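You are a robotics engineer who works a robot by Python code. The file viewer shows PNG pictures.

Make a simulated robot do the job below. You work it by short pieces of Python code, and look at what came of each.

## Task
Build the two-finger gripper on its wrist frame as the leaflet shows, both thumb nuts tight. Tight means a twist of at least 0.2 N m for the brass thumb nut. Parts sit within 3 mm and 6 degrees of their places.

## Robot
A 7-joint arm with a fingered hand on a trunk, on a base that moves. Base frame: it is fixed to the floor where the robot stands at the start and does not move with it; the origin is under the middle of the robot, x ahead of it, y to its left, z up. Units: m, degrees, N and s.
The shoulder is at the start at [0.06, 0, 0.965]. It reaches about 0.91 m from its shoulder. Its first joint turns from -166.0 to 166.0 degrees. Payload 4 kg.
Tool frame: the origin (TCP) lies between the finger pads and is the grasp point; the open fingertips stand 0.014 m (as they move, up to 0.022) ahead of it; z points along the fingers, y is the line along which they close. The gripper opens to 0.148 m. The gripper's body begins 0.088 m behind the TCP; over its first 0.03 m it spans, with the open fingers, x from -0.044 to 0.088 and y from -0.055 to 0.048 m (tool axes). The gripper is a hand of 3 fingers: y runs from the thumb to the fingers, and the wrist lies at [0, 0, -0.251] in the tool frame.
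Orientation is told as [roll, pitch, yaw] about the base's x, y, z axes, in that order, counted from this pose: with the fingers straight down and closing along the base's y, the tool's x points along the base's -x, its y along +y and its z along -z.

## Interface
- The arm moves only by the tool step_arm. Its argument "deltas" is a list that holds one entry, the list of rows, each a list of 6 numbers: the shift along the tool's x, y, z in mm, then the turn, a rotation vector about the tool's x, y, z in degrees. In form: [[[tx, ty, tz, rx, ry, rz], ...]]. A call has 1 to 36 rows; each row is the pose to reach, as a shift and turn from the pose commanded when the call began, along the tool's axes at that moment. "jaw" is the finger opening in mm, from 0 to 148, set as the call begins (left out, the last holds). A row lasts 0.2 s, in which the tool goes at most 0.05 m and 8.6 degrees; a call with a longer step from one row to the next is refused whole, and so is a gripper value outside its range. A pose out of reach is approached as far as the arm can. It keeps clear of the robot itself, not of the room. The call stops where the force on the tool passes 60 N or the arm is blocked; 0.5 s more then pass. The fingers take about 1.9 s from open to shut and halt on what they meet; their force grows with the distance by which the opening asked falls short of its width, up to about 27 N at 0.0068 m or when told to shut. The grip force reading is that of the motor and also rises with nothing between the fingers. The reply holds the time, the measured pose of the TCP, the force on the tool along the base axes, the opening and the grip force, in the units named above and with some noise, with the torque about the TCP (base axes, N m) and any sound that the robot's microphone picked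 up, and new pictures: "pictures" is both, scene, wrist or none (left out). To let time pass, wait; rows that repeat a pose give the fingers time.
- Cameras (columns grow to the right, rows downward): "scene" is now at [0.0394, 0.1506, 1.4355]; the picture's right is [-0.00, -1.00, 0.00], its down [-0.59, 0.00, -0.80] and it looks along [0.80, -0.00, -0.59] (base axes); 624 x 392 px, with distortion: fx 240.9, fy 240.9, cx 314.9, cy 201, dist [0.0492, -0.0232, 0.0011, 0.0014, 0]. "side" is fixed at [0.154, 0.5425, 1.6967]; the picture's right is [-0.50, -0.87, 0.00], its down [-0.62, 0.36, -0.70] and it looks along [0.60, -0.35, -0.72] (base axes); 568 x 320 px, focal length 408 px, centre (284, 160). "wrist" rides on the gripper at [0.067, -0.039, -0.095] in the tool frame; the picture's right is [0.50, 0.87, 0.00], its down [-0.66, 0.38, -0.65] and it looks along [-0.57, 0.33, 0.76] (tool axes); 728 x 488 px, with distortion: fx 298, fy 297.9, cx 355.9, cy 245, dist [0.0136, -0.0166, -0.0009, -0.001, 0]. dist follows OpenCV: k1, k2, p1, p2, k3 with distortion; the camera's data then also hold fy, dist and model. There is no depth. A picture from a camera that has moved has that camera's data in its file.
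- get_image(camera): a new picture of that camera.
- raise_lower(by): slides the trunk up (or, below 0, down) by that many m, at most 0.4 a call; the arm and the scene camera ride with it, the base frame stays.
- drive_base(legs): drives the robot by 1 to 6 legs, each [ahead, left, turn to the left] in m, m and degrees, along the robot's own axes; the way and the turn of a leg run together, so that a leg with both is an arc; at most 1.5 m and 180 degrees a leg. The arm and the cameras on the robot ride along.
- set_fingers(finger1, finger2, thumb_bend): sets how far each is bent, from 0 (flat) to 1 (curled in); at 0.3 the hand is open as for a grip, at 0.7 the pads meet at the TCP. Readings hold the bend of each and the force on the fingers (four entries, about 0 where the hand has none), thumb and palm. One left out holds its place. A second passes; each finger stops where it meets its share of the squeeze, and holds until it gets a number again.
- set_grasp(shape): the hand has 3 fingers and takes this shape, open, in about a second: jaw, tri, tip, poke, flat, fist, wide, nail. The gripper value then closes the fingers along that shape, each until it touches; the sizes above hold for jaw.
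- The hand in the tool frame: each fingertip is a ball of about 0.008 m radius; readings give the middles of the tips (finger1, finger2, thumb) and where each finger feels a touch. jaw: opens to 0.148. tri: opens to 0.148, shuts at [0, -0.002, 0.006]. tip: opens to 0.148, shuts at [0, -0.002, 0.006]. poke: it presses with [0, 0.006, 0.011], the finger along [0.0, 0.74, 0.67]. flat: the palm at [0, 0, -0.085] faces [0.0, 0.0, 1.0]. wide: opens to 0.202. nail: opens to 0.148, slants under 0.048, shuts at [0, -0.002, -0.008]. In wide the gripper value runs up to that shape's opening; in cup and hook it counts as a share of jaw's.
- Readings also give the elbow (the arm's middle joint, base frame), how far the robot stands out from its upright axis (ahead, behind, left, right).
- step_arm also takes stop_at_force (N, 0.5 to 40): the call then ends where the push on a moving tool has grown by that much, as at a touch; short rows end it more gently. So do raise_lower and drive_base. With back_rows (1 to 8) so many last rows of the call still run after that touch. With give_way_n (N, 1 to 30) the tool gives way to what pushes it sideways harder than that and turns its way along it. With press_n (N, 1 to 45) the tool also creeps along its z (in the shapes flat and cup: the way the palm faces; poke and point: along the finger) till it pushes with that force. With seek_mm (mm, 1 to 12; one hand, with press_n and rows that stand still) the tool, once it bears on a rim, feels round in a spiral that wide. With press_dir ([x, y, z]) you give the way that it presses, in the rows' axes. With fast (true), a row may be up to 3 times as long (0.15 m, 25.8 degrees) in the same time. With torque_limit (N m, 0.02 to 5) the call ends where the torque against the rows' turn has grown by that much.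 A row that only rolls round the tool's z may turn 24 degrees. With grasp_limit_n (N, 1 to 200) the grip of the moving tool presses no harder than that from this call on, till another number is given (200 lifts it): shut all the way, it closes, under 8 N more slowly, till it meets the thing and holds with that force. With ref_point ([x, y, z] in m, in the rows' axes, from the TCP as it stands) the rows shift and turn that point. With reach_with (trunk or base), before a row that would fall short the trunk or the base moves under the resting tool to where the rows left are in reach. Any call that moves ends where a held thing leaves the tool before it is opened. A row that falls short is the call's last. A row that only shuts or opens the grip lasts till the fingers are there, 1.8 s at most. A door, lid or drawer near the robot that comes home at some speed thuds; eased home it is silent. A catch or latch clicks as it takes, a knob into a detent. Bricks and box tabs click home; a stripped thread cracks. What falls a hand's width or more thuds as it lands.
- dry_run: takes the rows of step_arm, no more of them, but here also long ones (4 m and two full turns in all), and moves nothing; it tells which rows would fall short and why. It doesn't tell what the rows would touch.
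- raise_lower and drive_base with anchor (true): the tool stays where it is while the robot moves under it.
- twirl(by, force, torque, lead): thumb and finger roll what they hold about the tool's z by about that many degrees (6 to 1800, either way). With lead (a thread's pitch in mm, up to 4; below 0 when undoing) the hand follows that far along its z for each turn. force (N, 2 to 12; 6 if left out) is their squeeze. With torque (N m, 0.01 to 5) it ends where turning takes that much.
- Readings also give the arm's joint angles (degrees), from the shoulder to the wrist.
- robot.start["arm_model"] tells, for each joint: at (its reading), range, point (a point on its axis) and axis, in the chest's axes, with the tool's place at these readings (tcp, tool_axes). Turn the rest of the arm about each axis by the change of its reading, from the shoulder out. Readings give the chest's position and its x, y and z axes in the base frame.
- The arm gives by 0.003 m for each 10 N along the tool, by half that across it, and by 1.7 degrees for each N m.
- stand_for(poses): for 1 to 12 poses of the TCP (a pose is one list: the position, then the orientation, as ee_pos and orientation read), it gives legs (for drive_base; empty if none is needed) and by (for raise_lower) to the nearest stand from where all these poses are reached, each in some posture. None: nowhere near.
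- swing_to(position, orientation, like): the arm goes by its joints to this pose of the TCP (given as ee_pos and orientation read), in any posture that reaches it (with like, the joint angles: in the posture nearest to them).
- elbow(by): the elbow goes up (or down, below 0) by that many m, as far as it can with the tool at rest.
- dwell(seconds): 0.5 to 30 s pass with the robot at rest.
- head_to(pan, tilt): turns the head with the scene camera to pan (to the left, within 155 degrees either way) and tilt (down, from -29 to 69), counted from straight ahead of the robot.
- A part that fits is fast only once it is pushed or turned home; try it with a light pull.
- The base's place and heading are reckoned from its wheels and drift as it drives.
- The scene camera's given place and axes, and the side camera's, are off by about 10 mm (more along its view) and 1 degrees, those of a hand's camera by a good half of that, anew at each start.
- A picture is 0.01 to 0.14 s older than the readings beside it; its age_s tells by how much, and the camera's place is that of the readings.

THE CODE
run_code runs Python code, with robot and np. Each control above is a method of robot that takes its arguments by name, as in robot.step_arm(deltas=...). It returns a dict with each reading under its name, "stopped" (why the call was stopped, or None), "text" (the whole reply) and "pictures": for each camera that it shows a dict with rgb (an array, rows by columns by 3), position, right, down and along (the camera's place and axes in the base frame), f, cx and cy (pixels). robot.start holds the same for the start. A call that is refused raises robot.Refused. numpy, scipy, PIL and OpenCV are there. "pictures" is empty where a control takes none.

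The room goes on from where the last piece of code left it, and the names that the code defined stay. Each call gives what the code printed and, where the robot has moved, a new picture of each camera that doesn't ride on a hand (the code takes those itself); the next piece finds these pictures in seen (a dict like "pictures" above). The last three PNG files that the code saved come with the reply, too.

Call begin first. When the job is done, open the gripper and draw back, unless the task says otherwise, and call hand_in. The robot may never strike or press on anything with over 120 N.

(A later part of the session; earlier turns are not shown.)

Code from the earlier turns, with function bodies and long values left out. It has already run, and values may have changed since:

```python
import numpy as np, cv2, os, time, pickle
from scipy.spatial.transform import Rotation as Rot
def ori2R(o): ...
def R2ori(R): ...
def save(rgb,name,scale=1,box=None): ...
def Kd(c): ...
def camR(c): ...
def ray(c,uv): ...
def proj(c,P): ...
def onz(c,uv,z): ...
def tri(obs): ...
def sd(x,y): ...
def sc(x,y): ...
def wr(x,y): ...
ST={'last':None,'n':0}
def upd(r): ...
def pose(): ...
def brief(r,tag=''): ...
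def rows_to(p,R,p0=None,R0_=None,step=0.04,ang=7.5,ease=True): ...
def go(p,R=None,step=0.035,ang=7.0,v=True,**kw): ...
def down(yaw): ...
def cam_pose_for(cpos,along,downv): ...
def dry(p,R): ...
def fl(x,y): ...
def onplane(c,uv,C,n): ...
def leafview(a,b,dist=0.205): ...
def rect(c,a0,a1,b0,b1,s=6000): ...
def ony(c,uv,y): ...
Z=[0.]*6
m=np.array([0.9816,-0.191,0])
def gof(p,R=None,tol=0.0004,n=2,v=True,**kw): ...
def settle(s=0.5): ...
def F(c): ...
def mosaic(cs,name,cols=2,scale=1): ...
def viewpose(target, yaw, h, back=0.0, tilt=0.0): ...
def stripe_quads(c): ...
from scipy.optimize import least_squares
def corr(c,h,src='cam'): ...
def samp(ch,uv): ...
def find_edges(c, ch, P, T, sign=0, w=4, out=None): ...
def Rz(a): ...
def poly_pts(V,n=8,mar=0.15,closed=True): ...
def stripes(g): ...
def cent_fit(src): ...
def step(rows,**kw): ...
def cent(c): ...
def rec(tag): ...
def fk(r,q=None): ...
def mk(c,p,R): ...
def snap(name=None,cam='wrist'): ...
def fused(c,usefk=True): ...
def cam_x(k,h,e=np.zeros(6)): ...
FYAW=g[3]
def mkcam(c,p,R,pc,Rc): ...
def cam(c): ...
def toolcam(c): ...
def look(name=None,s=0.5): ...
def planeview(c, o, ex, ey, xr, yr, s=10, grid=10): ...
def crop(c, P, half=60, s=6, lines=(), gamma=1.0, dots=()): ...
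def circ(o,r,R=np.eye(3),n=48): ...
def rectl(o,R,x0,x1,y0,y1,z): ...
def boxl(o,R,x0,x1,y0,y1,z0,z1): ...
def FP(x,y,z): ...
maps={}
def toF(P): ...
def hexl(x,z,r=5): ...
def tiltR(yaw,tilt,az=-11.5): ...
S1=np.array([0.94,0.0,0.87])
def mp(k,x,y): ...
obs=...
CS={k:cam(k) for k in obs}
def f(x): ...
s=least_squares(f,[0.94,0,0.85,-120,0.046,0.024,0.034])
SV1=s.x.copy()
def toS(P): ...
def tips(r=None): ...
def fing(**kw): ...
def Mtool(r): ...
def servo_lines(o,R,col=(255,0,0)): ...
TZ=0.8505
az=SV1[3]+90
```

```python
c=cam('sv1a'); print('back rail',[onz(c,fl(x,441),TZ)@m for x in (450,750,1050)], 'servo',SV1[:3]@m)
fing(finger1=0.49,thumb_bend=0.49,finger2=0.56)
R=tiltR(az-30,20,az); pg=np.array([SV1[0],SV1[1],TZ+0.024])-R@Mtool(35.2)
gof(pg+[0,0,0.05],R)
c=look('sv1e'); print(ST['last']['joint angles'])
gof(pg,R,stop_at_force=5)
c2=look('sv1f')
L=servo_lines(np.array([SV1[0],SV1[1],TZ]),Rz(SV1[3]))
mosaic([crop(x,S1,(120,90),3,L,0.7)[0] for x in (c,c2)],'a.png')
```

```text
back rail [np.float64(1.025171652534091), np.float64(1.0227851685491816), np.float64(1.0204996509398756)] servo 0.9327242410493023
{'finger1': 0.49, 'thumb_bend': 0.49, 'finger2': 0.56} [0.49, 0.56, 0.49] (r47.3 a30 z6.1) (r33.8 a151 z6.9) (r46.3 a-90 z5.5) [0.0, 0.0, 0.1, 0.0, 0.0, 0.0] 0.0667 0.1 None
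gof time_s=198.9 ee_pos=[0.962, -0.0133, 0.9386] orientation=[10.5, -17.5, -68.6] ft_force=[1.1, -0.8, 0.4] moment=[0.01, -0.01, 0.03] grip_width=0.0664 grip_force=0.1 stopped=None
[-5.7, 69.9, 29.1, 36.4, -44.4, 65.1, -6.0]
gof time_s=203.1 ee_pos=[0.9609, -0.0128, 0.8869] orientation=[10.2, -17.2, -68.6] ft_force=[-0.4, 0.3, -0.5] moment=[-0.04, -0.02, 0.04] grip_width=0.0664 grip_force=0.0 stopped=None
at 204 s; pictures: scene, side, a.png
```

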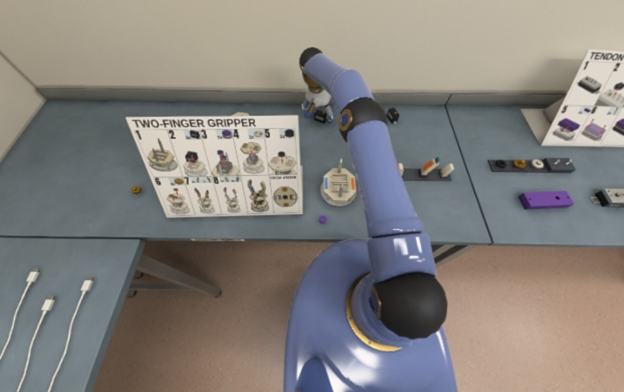

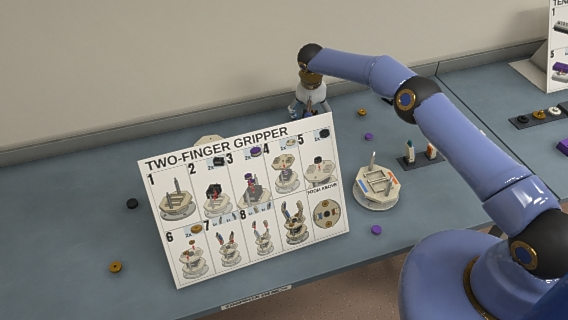

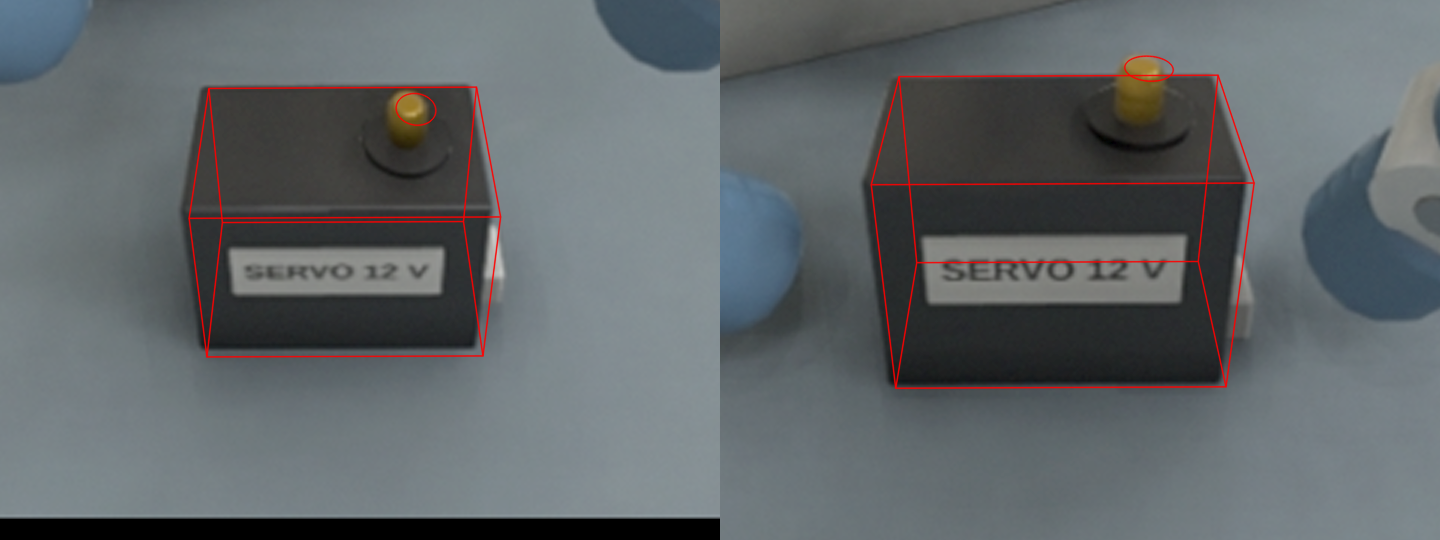

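```python
r=fing(finger1=0.65,thumb_bend=0.65); print(r['text'])
c=look('sv1g'); print(tips(),ST['last']['finger forces'])
p,R=pose(); go(p+[-0.003,0,0.008],R)
c2=look('sv1h'); print(tips(),ST['last']['finger forces'],ST['last']['mean force'])
mosaic([crop(x,S1,(120,90),3,L,0.7)[0] for x in (c,c2)],'a.png')
```

```text
{'finger1': 0.65, 'thumb_bend': 0.65} [0.48, 0.56, 0.67] (r48.6 a40 z9.7) (r33.6 a149 z5.9) (r9.6 a-94 z2.8) [17.0, 0.0, 0.0, 0.0, 17.7, 0.0] 0.041 16.8 None
time_s: 204.8
ee_pos: [0.9609, -0.0129, 0.8874]
orientation: [10.3, -17.0, -68.7]
ft_force: [-0.7, -1.4, 2.0]
mean force: [-0.11, -0.2, 0.44]
moment: [0.03, -0.03, -0.03]
grip_width: 0.041
grip_force: 16.8
shape: fingers
bend: [0.48, 0.56, 0.67]
finger forces: [17.0, 0.0, 0.0, 0.0, 17.7, 0.0]
fingertips: [[0.0373, 0.0312, 0.0097], [-0.0288, 0.0174, 0.0059], [-0.0007, -0.0096, 0.0028]]
touch: [[0.0339, 0.0281, 0.0098], -, [0.0031, -0.0063, 0.0033]]
joint angles: [-6.2, 74.4, 27.6, 35.8, -44.6, 61.3, -4.8]
elbow: [0.5776, -0.0085, 1.184]
trunk travel left (down, up): [-0.56, 0.03]
robot x, y, heading: [0.1859, 0.0152, -11.3]
stands out: [0.82, 0.35, 0.329, 0.283]
chest position: [0.1857, 0.016, 1.1229]
chest axes: [[0.981, -0.1939, 0.0], [0.1939, 0.981, 0.0], [0.0, 0.0, 1.0]]
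head pan, tilt: [0.0, 62.0]
(r51.0 a40 z10.1) (r33.6 a149 z5.9) (r6.4 a-94 z1.2) [16.7, 0.0, 0.0, 0.0, 18.0, 0.0]
go time_s=205.8 ee_pos=[0.9584, -0.013, 0.892] orientation=[10.2, -17.1, -68.8] ft_force=[0.3, -0.8, -0.3] moment=[-0.02, 0.01, 0.01] grip_width=0.0411 grip_force=16.6 stopped=None
(r51.2 a39 z11.4) (r33.6 a149 z5.9) (r6.4 a-94 z1.2) [16.9, 0.1, 0.0, 0.0, 16.7, 0.1] [-0.36, 0.04, -0.77]
at 206 s; pictures: scene, side, a.png
```

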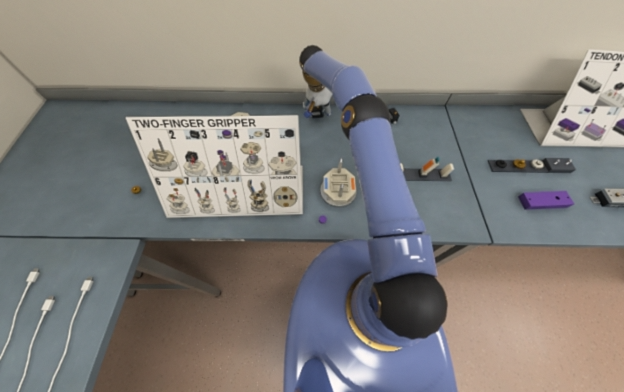

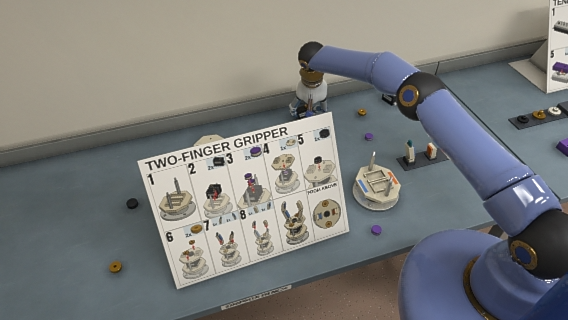

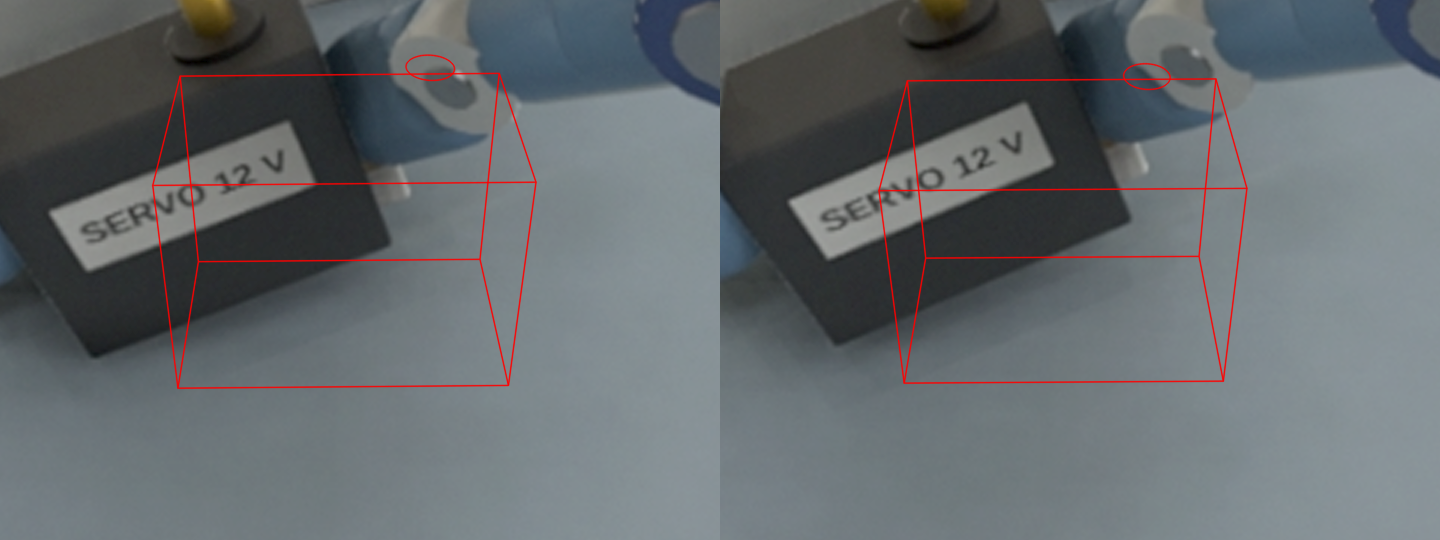

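```python
c=cam('sv1h'); save(F(c),'a.png',2)
print(ST['last']['text'])
```

```text
time_s: 206.3
ee_pos: [0.9587, -0.013, 0.892]
orientation: [10.2, -17.1, -68.8]
ft_force: [-0.1, 0.2, -0.8]
mean force: [-0.36, 0.04, -0.77]
moment: [0.0, -0.03, -0.01]
grip_width: 0.0411
grip_force: 17.3
shape: fingers
bend: [0.46, 0.56, 0.67]
finger forces: [16.9, 0.1, 0.0, 0.0, 16.7, 0.1]
fingertips: [[0.0399, 0.0321, 0.0114], [-0.0288, 0.0174, 0.0059], [-0.0004, -0.0064, 0.0012]]
touch: [[0.0371, 0.0292, 0.0087], -, [0.0044, -0.0051, 0.0051]]
joint angles: [-5.7, 72.7, 27.4, 38.4, -44.6, 60.8, -4.0]
elbow: [0.5758, -0.0134, 1.1936]
trunk travel left (down, up): [-0.56, 0.03]
robot x, y, heading: [0.1859, 0.0152, -11.3]
stands out: [0.817, 0.35, 0.329, 0.283]
chest position: [0.186, 0.0161, 1.1229]
chest axes: [[0.981, -0.1938, -0.0002], [0.1938, 0.981, -0.0001], [0.0002, 0.0001, 1.0]]
head pan, tilt: [0.0, 62.0]
at 206 s; pictures: a.png
```

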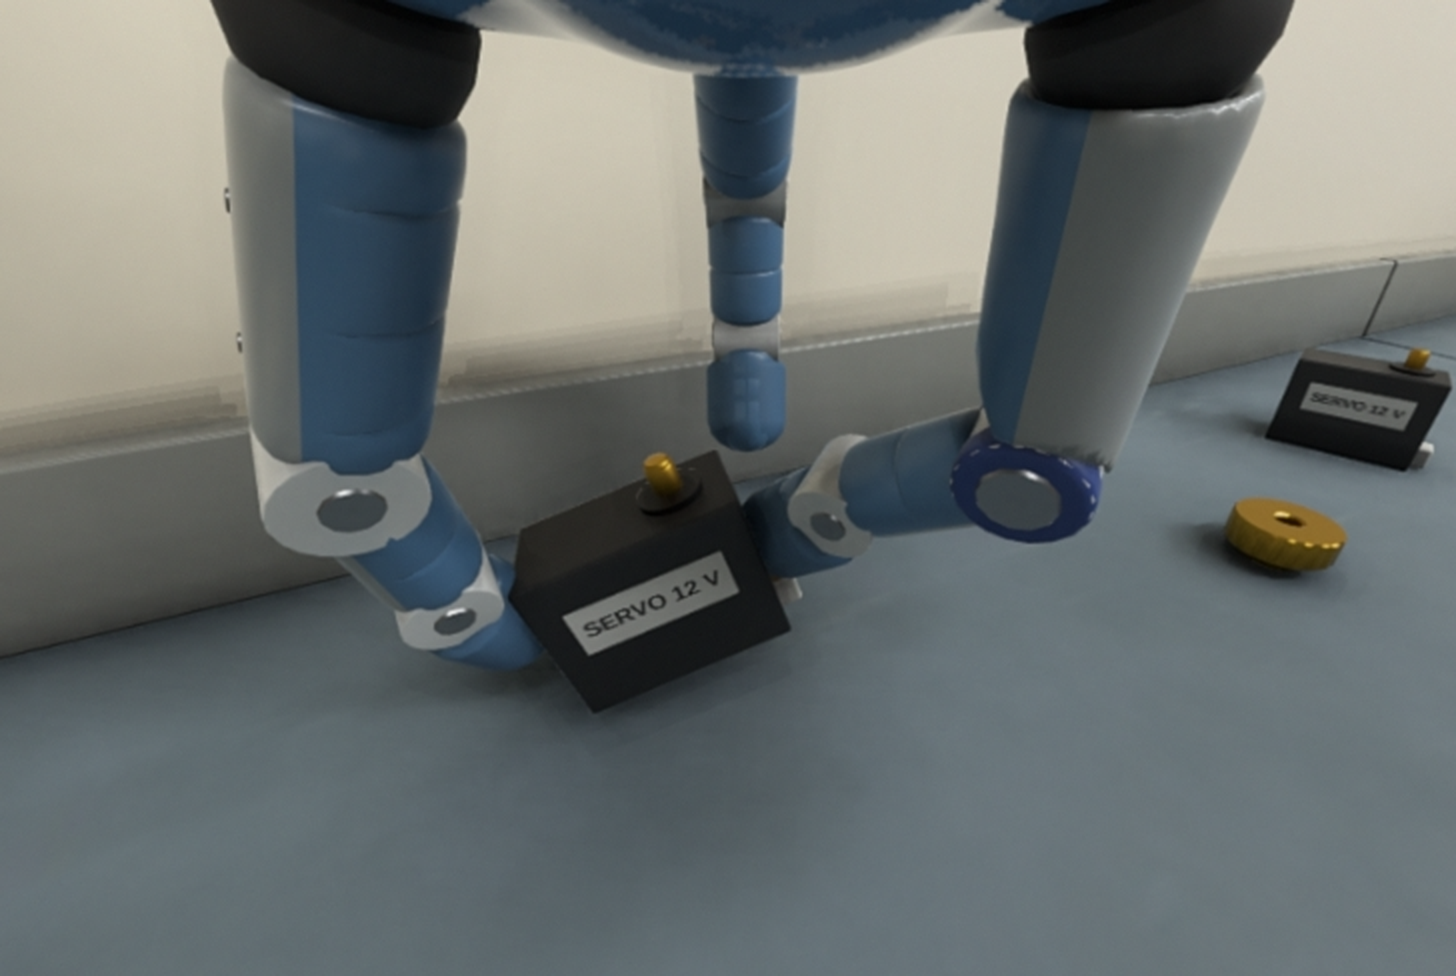

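```python
lib8=r'''
def pnp(c,P3,UV,o0,R0_,prior=None):
    P3=np.array(P3,float)/1000;UV=np.array(UV,float)
    def f(x):
        R=Rot.from_rotvec(x[3:]).as_matrix()@R0_
        return (proj(c,P3@R.T+x[:3])-UV).ravel()
    s=least_squares(f,np.r_[o0,0,0,0],x_scale=[.001]*3+[.02]*3)
    return s.x[:3],Rot.from_rotvec(s.x[3:]).as_matrix()@R0_,np.sqrt(np.mean(s.fun**2))
def eul(R): return Rot.from_matrix(R).as_euler('xyz',degrees=True)
def prism_edges(V2,z0,z1):
    # convex prism, V2 counter-clockwise (mm): edges (a,b,n1,n2)
    V=np.array(V2,float);n=len(V);E=[];N=[]
    for i in range(n):
        d=V[(i+1)%n]-V[i];N.append(np.r_[d[1],-d[0],0]/np.linalg.norm(d))
    for i in range(n):
        a,b=V[i],V[(i+1)%n]
        E.append((np.r_[a,z1],np.r_[b,z1],N[i],np.array([0,0,1.])))
        E.append((np.r_[a,z0],np.r_[b,z0],N[i],np.array([0,0,-1.])))
        E.append((np.r_[a,z0],np.r_[a,z1],N[i],N[i-1]))
    return E
def box_edges(x0,x1,y0,y1,z0,z1): return prism_edges([(x0,y0),(x1,y0),(x1,y1),(x0,y1)],z0,z1)
def flat_edges(V,n,closed=True):
    V=np.array(V,float);n=np.array(n,float)
    return [(V[i],V[(i+1)%len(V)],n,n) for i in range(len(V) if closed else len(V)-1)]
def sample_edges(E,sp=1.5,mar=1.5):
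    idx=[];S=[]
    for i,(a,b,n1,n2) in enumerate(E):
        L=np.linalg.norm(b-a)
        ss=[0.5] if L<2*mar+sp else np.linspace(mar/L,1-mar/L,int((L-2*mar)/sp)+1)
        for s in ss: idx.append(i);S.append(s)
    return np.array(idx),np.array(S)
def edge_pts(E,idx,S):
    A=np.array([e[0] for e in E])[idx];B=np.array([e[1] for e in E])[idx]
    T=B-A;return (A+T*S[:,None])/1000,T/np.linalg.norm(T,axis=1)[:,None]
def grey(c,gamma=1.0): return 255*(c['rgb'].astype(float).mean(2)/255)**gamma
def fit_model(cams,Efun,x0,posefun,xs,ws=(4,2.5,1.5),thr=4,chf=grey,keep=None,prior=None,sil=False,sp=1.5,mar=1.5,ret=False):
    # posefun(x,j)->(o,R) ; Efun(x)->edges
    x=np.array(x0,float); idx,S=sample_edges(Efun(x),sp,mar); chs=[chf(c) for c in cams]
    for w in ws:
        E=Efun(x);P,T=edge_pts(E,idx,S);N1=np.array([e[2] for e in E])[idx];N2=np.array([e[3] for e in E])[idx];ob=[]
        for j,c in enumerate(cams):
            o,R=posefun(x,j);Pw=P@R.T+o;V=c['position']-Pw;V/=np.linalg.norm(V,axis=1)[:,None]
            d1=np.sum(V*(N1@R.T),1);d2=np.sum(V*(N2@R.T),1)
            vis=(np.maximum(d1,d2)>0.15)
            if sil: vis&=(np.minimum(d1,d2)<0)|(np.abs(d1-d2)<1e-9)
            if keep is not None: vis&=keep(P*1000,j)
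            q=proj(c,Pw);vis&=(q[:,0]>8)&(q[:,0]<720)&(q[:,1]>8)&(q[:,1]<480)
            k=np.nonzero(vis)[0]
            uv,nn,b=find_edges(c,chs[j],Pw[k],T[k]@R.T,0,w);g=b>thr
            ob.append((k[g],uv[g],nn[g],np.minimum(b[g]/(3*thr),1)))
        def f(x):
            P,_=edge_pts(Efun(x),idx,S);res=[]
            for j,c in enumerate(cams):
                o,R=posefun(x,j);k,uv,nn,wt=ob[j];res.append(np.sum((proj(c,P[k]@R.T+o)-uv)*nn,1)*wt)
            if prior is not None: res.append(prior(x))
            return np.concatenate(res)
        s=least_squares(f,x,x_scale=xs,loss='cauchy',f_scale=max(0.3,w/5));x=s.x
    info=dict(n=len(s.fun),med=float(np.median(np.abs(s.fun))),ob=ob)
    return x,info
def elines(E,o,R,c=None,col=(255,0,0)):
    L=[]
    for a,b,n1,n2 in E:
        A=np.array([a,b])/1000@R.T+o
        if c is not None:
            V=c['position']-A.mean(0)
            if max(V@(R@n1),V@(R@n2))<0: continue
        L.append((A,col))
    return L
def fit6(c,E,o,R,prior=None,**kw):
    pf=lambda x,j:(x[:3],Rot.from_rotvec(x[3:]).as_matrix()@R)
    x,info=fit_model([c],lambda x:E,np.r_[o,0,0,0],pf,[.001]*3+[.02]*3,prior=prior,**kw)
    return (*pf(x,0),info)
def fit4(cams,E,o,yaw,fixz=True,**kw):
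    pf=lambda x,j:(np.r_[x[:2],o[2] if fixz else x[3]],Rz(x[2]))
    x,info=fit_model(cams,lambda x:E,np.r_[o[:2],yaw] if fixz else np.r_[o[:2],yaw,o[2]],pf,[.001,.001,1]+([] if fixz else [.001]),**kw)
    return pf(x,0)[0],x[2],info
'''
open('lib8.py','w').write(lib8); exec(lib8)
ks=['sv1b','sv1c','sv1d','sv1e','sv1f']; cams=[cam(k) for k in ks]
def servoE(L=45,W=24,H=35,ll=16.2,z0=16,z1=27.7,dy=0.2):
    return box_edges(-L/2,L/2,-W/2,W/2,0,H)+flat_edges([(-ll,-W/2-dy,z0),(ll,-W/2-dy,z0),(ll,-W/2-dy,z1),(-ll,-W/2-dy,z1)],(0,-1,0))
x0=np.r_[SV1[:4],45,23.5,35,16.2,16,27.7,np.zeros(3*len(ks))]
x,info=fit_model(cams,lambda x:servoE(*x[4:10]),x0,lambda x,j:(x[:3]+x[10+3*j:13+3*j],Rz(x[3])),np.r_[[.001]*3,[1]*7,[.001]*15],prior=lambda x:x[10:]/0.001,thr=6,sil=True)
print(x[:10],x[10:].reshape(-1,3)*1000,info['n'],info['med'])
SVD=x[4:10]; SE=servoE(*SVD)
c=cam('sv1h')
P3=[(-22.5,-12,35),(-22.5,12,35),(22.5,12,35),(22.5,-12,35),(-22.5,-12,0),(22.5,-12,0),(11,0,43.5)]
UV=[fl(*u_) for u_ in [(510,597),(521,528),(717,451),(734,506),(596,713),(791,630),(657,461)]]
o,R_,e=pnp(c,P3,UV,SV1[:3],Rz(SV1[3])); print(o,eul(R_),e)
o,R_,info=fit6(c,SE,o,R_,thr=6,sil=True); print(o,eul(R_),info['n'],info['med'])
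print((np.array([[sx*22.5,sy*12,0] for sx in(-1,1) for sy in(-1,1)])/1000@R_.T+o)[:,2])
save(crop(c,o+[0,0,0.02],(120,90),5,elines(SE,o,R_,c),0.7)[0],'a.png')
```

```text
[   0.9496   -0.0043    0.8512 -127.3448   45.0062   23.2906   34.7278
   16.034    15.2867   26.5138] [[ 0.0108 -0.2972 -0.6606]
 [-0.5817 -0.0142  0.001 ]
 [ 0.0856 -0.003  -0.6071]
 [ 0.5551  0.8888  0.3387]
 [-0.1045  1.0982  0.0896]] 887 0.08764478741047296
[0.9634 0.0021 0.8616] [   0.0164  -18.8338 -115.6806] 0.7714739819578507
[0.962  0.003  0.8631] [   0.1216  -18.9576 -115.463 ] 139 0.06748607447748092
[0.8557 0.8558 0.8704 0.8704]
at 206 s; pictures: a.png
```

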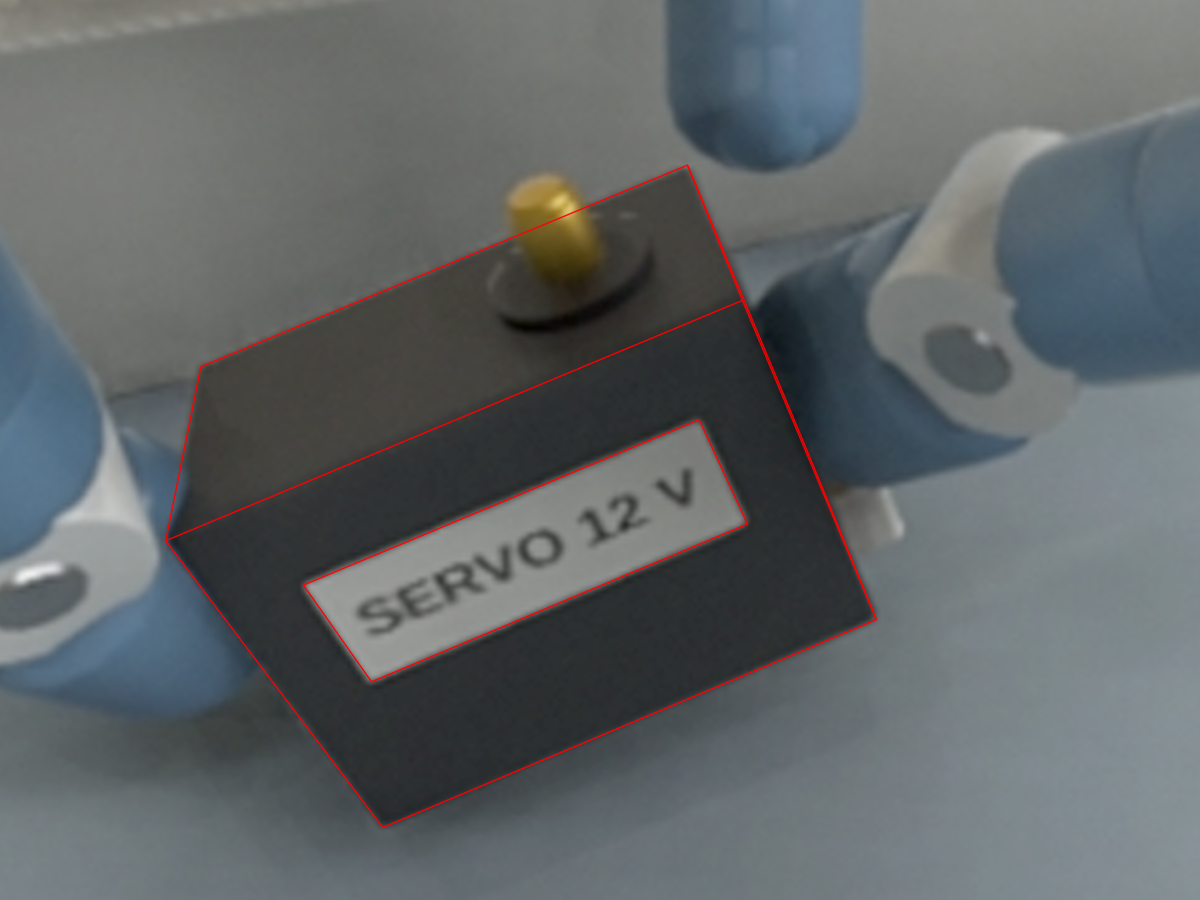

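```python
def inhand(c,o,R): p,Rt=c['tool']; return Rt.T@(o-p),Rt.T@R
def tool_for(o,R,H): Rt=R@H[1].T; return np.array(o)-Rt@H[0],Rt
H=inhand(c,o,R_)
p,R=pose(); go(p+[-0.03,0,0.012],R)
ST1=np.array([0.795,0.005,TZ])
p,R=tool_for(ST1+[0,0,0.012],Rz(FYAW-90),H); print(p,R2ori(R),dry(p,R))
gof(p,R,step=0.02,ang=4)
c=look('sv1i'); pt,Rt=c['tool']
o,R_,info=fit6(c,SE,pt+Rt@H[0],Rt@H[1],thr=6,sil=True); print(o,eul(R_),info['n'],info['med'],tips())
H=inhand(c,o,R_)
save(crop(c,o+[0,0,0.02],(160,120),4,elines(SE,o,R_,c),0.7)[0],'a.png')
```

```text
go time_s=207.0 ee_pos=[0.929, -0.0117, 0.9047] orientation=[10.2, -17.1, -68.8] ft_force=[0.5, -0.4, -0.1] moment=[-0.02, 0.01, -0.01] grip_width=0.041 grip_force=17.4 stopped=None
[ 0.7943 -0.0198  0.8852] [ 23.8064  -3.7034 -57.4569] every row is in reach
fingertips at the last pose, as now bent (base frame): [[0.799, 0.031, 0.884], [0.824, -0.035, 0.888], [0.789, -0.024, 0.882]]
gof time_s=210.3 ee_pos=[0.7944, -0.0202, 0.8867] orientation=[24.1, -3.6, -57.5] ft_force=[-0.3, -0.3, -0.5] moment=[0.01, 0.01, -0.03] grip_width=0.0411 grip_force=17.1 stopped=None
[0.7946 0.0049 0.8635] [  0.2307  -2.6602 -97.1561] 139 0.09154472870765967 (r53.6 a35 z11.1) (r33.6 a149 z5.9) (r3.9 a-97 z-0.4)
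at 211 s; pictures: scene, side, a.png
```

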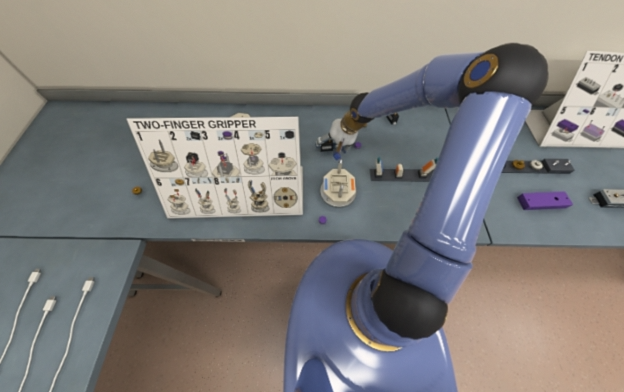

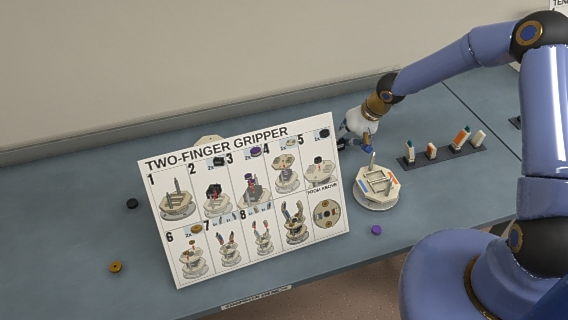

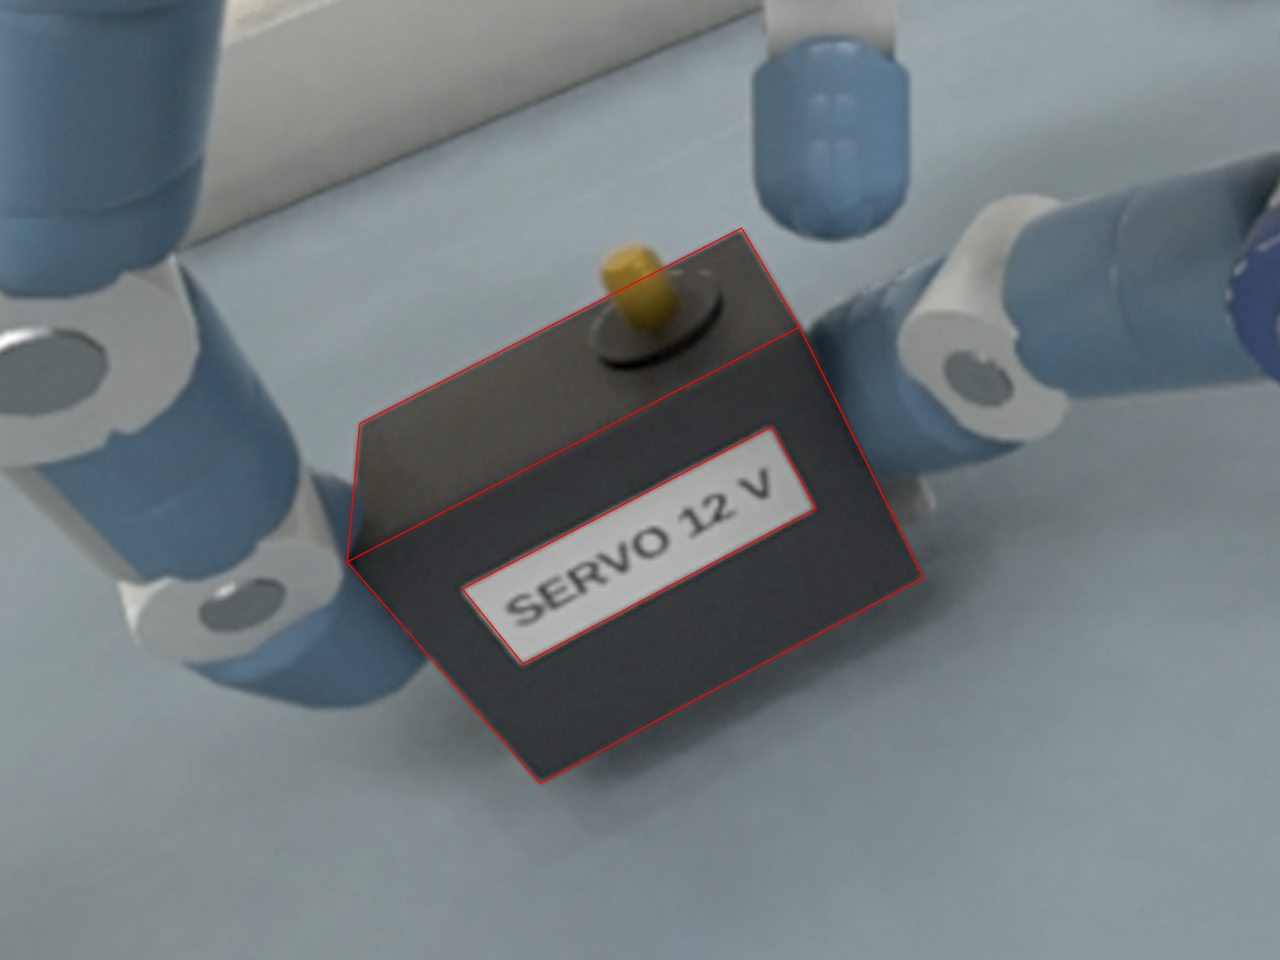

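```python
p,R=tool_for(ST1+[0,0,0.005],Rz(-97.2),H); go(p,R)
p,R=tool_for(ST1+[0,0,-0.004],Rz(-97.2),H); r=go(p,R,step=0.002,stop_at_force=2.5)
c=look('sv1j'); pt,Rt=c['tool']
o,R_,info=fit6(c,SE,pt+Rt@H[0],Rt@H[1],thr=6,sil=True); print(o,eul(R_),info['n'],info['med'],tips(),ST['last']['mean force'])
if o[2]<TZ+0.002:
    fing(finger1=0.40,thumb_bend=0.58)
    c=look('sv1k'); o,R_,info=fit6(c,SE,o,R_,thr=6,sil=True,ws=(8,4,2.5,1.5)); print(o,eul(R_),info['n'],info['med'],tips(),ST['last']['mean force'])
save(crop(c,o+[0,0,0.02],(160,120),4,elines(SE,o,R_,c),0.7)[0],'a.png')
```

```text
go time_s=211.4 ee_pos=[0.7944, -0.0208, 0.8745] orientation=[25.6, -1.8, -57.7] ft_force=[-1.0, 0.4, -0.8] moment=[-0.03, 0.03, 0.02] grip_width=0.0411 grip_force=17.2 stopped=None
go time_s=212.4 ee_pos=[0.7934, -0.0212, 0.8748] orientation=[25.3, -1.6, -57.6] ft_force=[-0.3, 0.4, -0.5] moment=[-0.01, 0.01, -0.02] grip_width=0.0411 grip_force=17.3 stopped=stopped in row 3: the force on the tool changed by as much as was asked; the commanded pose now lies on the row's line, as far along as the tool got
[0.7937 0.0048 0.8534] [ -0.1789  -0.3492 -97.1738] 162 0.09616584970903766 (r53.6 a35 z11.1) (r33.6 a149 z5.9) (r3.9 a-97 z-0.4) [-0.13, -0.13, -0.29]
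at 213 s; pictures: scene, side, a.png
```

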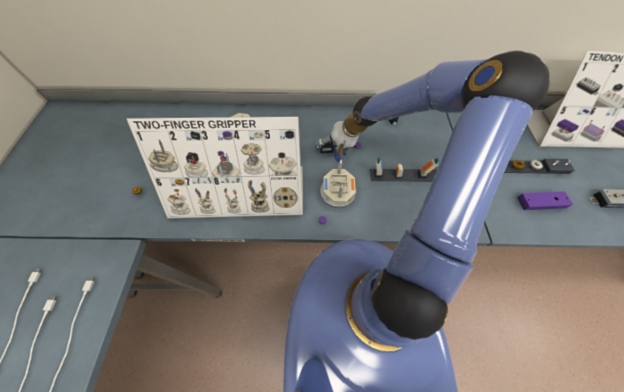

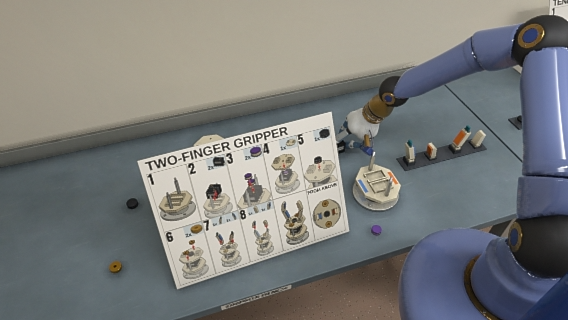

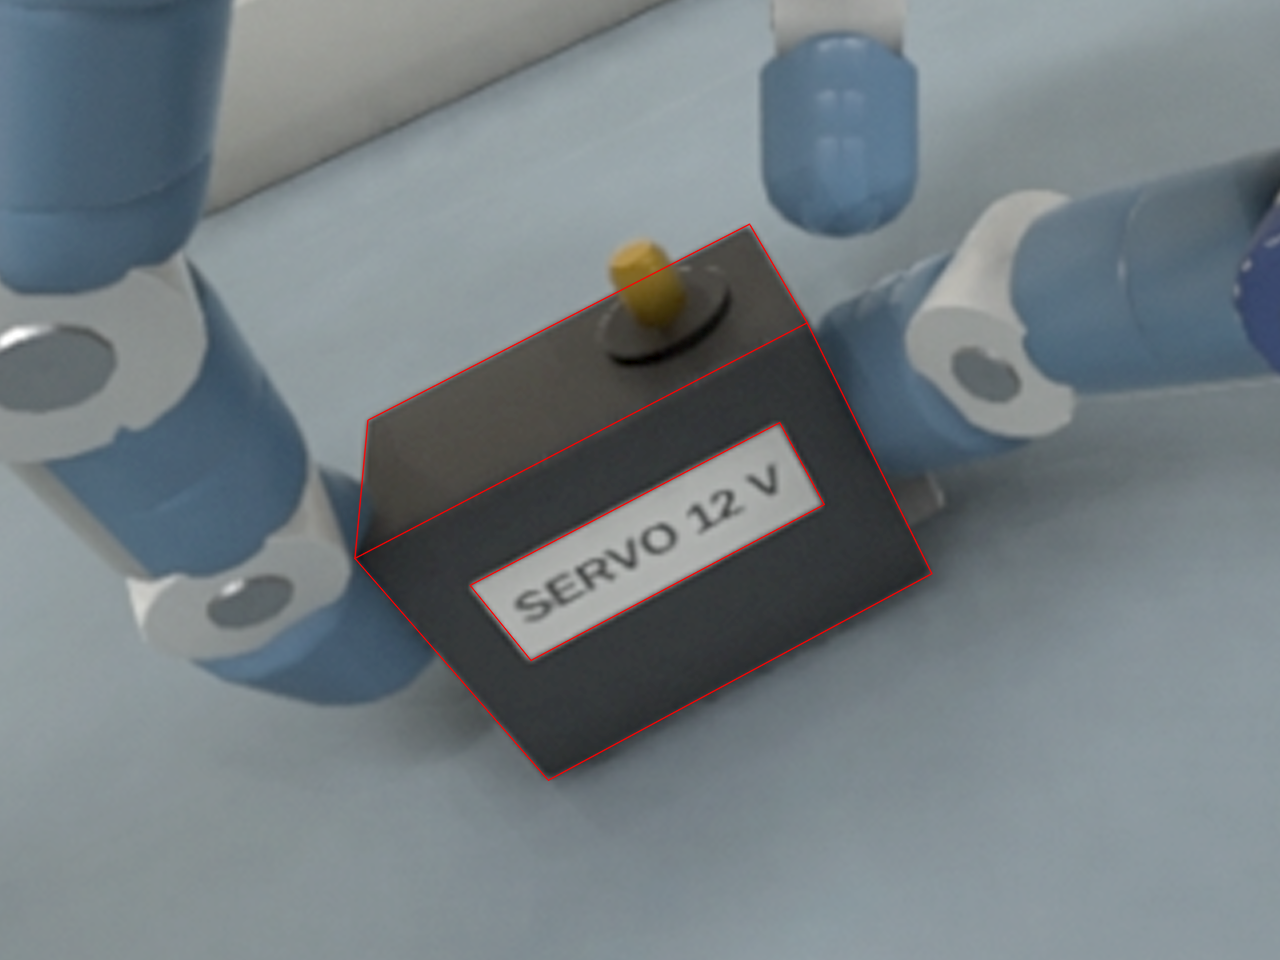

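```python
def rel(d,rv=(0,0,0),n=1,**kw):
    # shift d (mm, base axes), turn rv (deg, base axes), from the commanded pose
    R=pose()[1]; d=R.T@np.array(d,float); rv=R.T@np.array(rv,float)
    return step([np.r_[d,rv]*i/n for i in range(1,n+1)],**kw)
rel([0,0,-1]); r=settle(); print(r['mean force'],r['ee_pos'])
fing(finger1=0.40,thumb_bend=0.58)
c=look('sv1k'); o,R_,info=fit6(c,SE,o,R_,thr=6,sil=True,ws=(8,4,2.5,1.5)); print(o,eul(R_),info['n'],info['med'],tips(),ST['last']['mean force'])
save(crop(c,o+[0,0,0.02],(160,120),4,elines(SE,o,R_,c),0.7)[0],'a.png')
```

```text
[0.52, -0.01, 0.14] [0.7945, -0.0191, 0.8727]
{'finger1': 0.4, 'thumb_bend': 0.58} [0.4, 0.56, 0.59] (r63.2 a30 z5.8) (r33.6 a149 z5.9) (r29.4 a-90 z6.2) [0.0, 0.1, 0.0, 0.0, 9.8, 0.0] 0.0675 4.8 None
[0.7924 0.0043 0.8509] [  -0.1848   -0.4549 -101.2979] 144 0.0742774957649426 (r63.2 a30 z5.8) (r33.6 a149 z5.9) (r31.1 a-89 z5.3) [0.66, 0.01, 9.93]
at 216 s; pictures: scene, side, a.png
```

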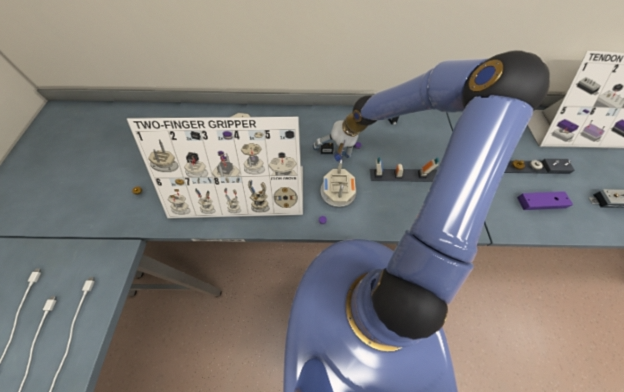

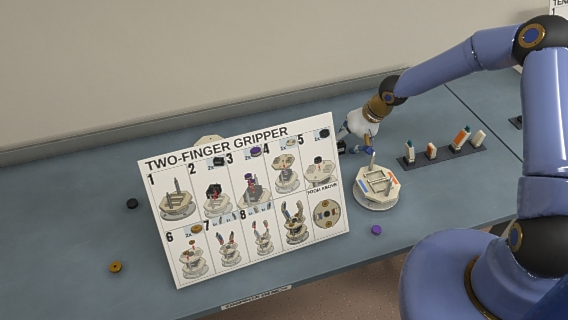

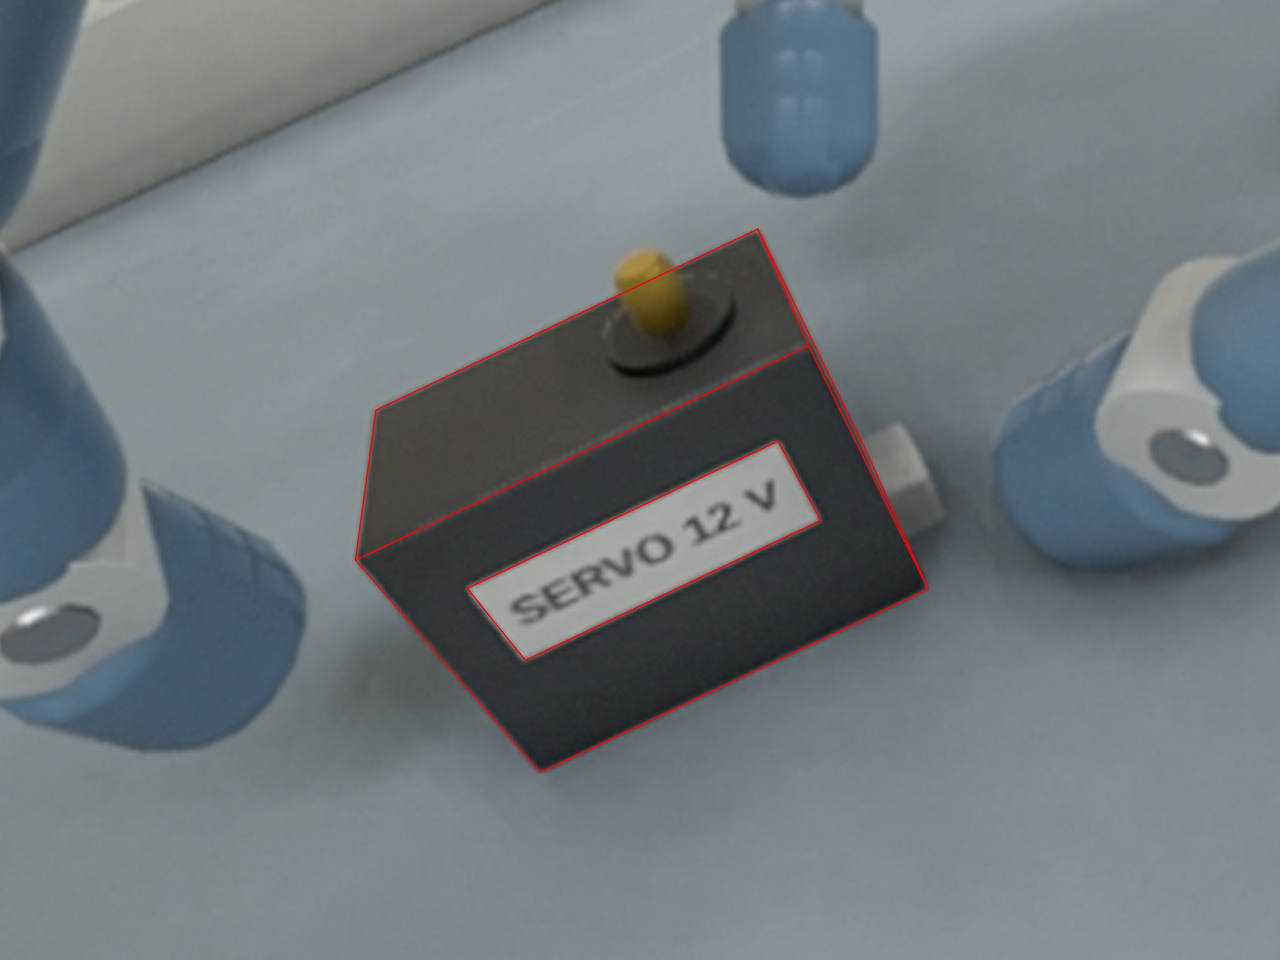

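```python
pt,Rt=c['tool']; print('table z by thumb',(pt+Rt@np.array(ST['last']['fingertips'][2]))[2]-0.008)
rel([0,0,8]); rel([0,0,50],n=3)
fing(finger1=0.49,thumb_bend=0.49,finger2=0.4)
so,syaw=np.r_[o[:2],TZ],eul(R_)[2]
R=down(syaw+90-30); pg=so+[0,0,0.025]-R@Mtool(35.2)
gof(pg+[0,0,0.04],R); c=look('sv1l')
so,syaw,info=fit4([c],SE,so,syaw,fixz=False,thr=6,sil=True,ws=(6,4,2.5,1.5)); print(so,syaw,info['med'])
R=down(syaw+90-30); pg=np.r_[so[:2],TZ+0.025]-R@Mtool(35.2)
gof(pg,R); c=look('sv1m')
so,syaw,info=fit4([c],SE,so,syaw,fixz=False,thr=6,sil=True,ws=(6,4,2.5,1.5)); print(so,syaw,info['med'])
for b in [0.54,0.55,0.56,0.57]:
    r=fing(finger1=b,thumb_bend=b)
    if min(r['finger forces'][0],r['finger forces'][4])>4: break
c=look('sv1n'); o,R_,info=fit6(c,SE,so,Rz(syaw),thr=6,sil=True,ws=(8,4,2.5,1.5)); print(o,eul(R_),info['n'],info['med'],tips(),ST['last']['mean force'],ST['last']['finger forces'])
save(crop(c,o+[0,0,0.02],(160,120),4,elines(SE,o,R_,c),0.7)[0],'a.png')
```

```text
table z by thumb 0.8509220212698391
{'finger1': 0.49, 'thumb_bend': 0.49, 'finger2': 0.4} [0.48, 0.41, 0.49] (r47.7 a29 z5.9) (r62.3 a150 z6.6) (r46.7 a-90 z5.6) [0.0, 0.0, 0.1, 0.0, 0.0, 0.1] 0.0671 0.0 None
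gof time_s=221.0 ee_pos=[0.8095, 0.0008, 0.921] orientation=[-0.3, 0.1, -41.5] ft_force=[-0.5, -0.3, -0.4] moment=[0.04, 0.05, -0.01] grip_width=0.067 grip_force=0.0 stopped=None
[0.7921 0.0046 0.8507] -100.83187475482134 0.15149283265098973
gof time_s=223.3 ee_pos=[0.81, 0.0022, 0.8807] orientation=[0.0, -0.1, -40.8] ft_force=[-0.4, 0.5, 0.1] moment=[-0.01, 0.02, 0.01] grip_width=0.067 grip_force=0.1 stopped=None
[0.791  0.0051 0.8508] -100.67921213246001 0.12639648521413807
{'finger1': 0.54, 'thumb_bend': 0.54} [0.54, 0.4, 0.54] (r38.7 a30 z5.5) (r63.4 a150 z5.8) (r37.5 a-91 z6.4) [0.0, 0.0, 0.0, 0.1, 0.0, 0.1] 0.0509 0.1 None
{'finger1': 0.55, 'thumb_bend': 0.55} [0.55, 0.4, 0.55] (r36.4 a31 z6.4) (r63.4 a150 z5.8) (r36.5 a-90 z6.3) [0.0, 0.0, 0.1, 0.1, 0.2, 0.1] 0.0477 0.1 None
{'finger1': 0.56, 'thumb_bend': 0.56} [0.56, 0.4, 0.56] (r32.8 a32 z6.3) (r63.4 a150 z5.8) (r33.3 a-90 z5.7) [2.7, 0.0, 0.0, 0.0, 2.7, 0.0] 0.0439 2.8 None
{'finger1': 0.57, 'thumb_bend': 0.57} [0.55, 0.4, 0.57] (r35.4 a29 z5.8) (r63.4 a150 z5.8) (r32.9 a-89 z6.9) [1.6, 0.1, 0.1, 0.0, 1.6, 0.0] 0.0443 1.7 None
[0.7918 0.0068 0.8509] [  0.1749   0.1608 -98.8503] 170 0.11186486170178331 (r36.0 a30 z6.7) (r63.4 a150 z5.8) (r32.9 a-89 z6.9) [0.38, -0.31, 0.48] [1.5, 0.0, 0.0, 0.0, 1.8, 0.0]
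at 228 s; pictures: scene, side, a.png
```

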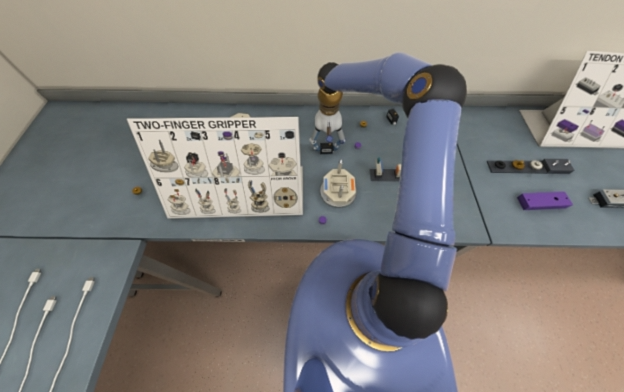

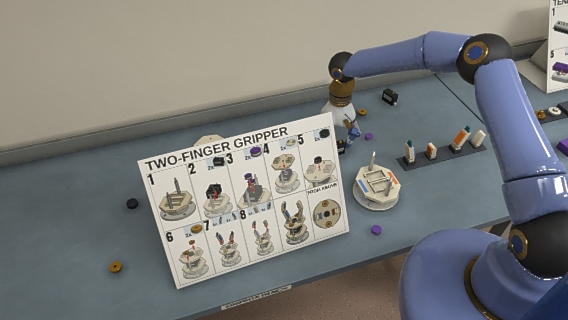

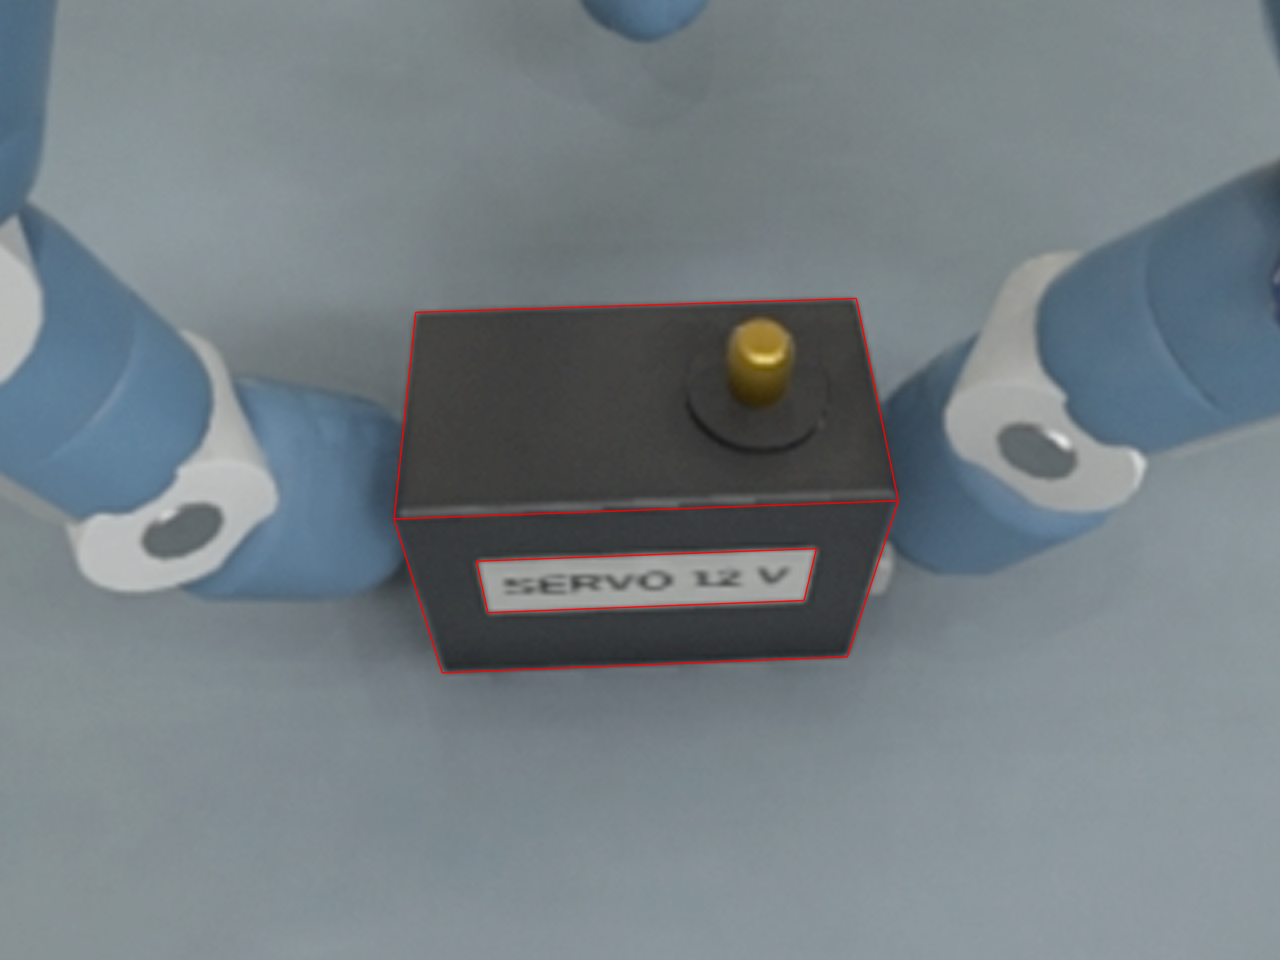

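```python
r=fing(finger1=0.575)
r=settle(1); print(tips(),r['finger forces'],r['bend'])
c=look('sv1o'); o,R_,info=fit6(c,SE,o,R_,thr=6,sil=True,ws=(8,4,2.5,1.5)); print(o,eul(R_),info['n'],info['med'],tips(),ST['last']['mean force'],ST['last']['finger forces'])
```

```text
{'finger1': 0.575} [0.58, 0.4, 0.55] (r30.2 a33 z6.5) (r63.4 a150 z5.8) (r36.3 a-89 z5.3) [4.3, 0.0, 0.0, 0.0, 4.5, 0.1] 0.0427 4.1 None
(r30.2 a33 z6.5) (r63.4 a150 z5.8) (r35.4 a-90 z6.0) [4.3, 0.0, 0.1, 0.0, 4.3, 0.0] [0.58, 0.4, 0.56]
[0.7932 0.0037 0.851 ] [   0.1431    0.5408 -106.4057] 173 0.10985583552404293 (r30.2 a33 z6.5) (r63.4 a150 z5.8) (r35.4 a-90 z6.0) [-0.79, 0.1, 0.13] [4.3, 0.1, 0.0, 0.0, 4.4, 0.0]
at 231 s; pictures: scene, side
```

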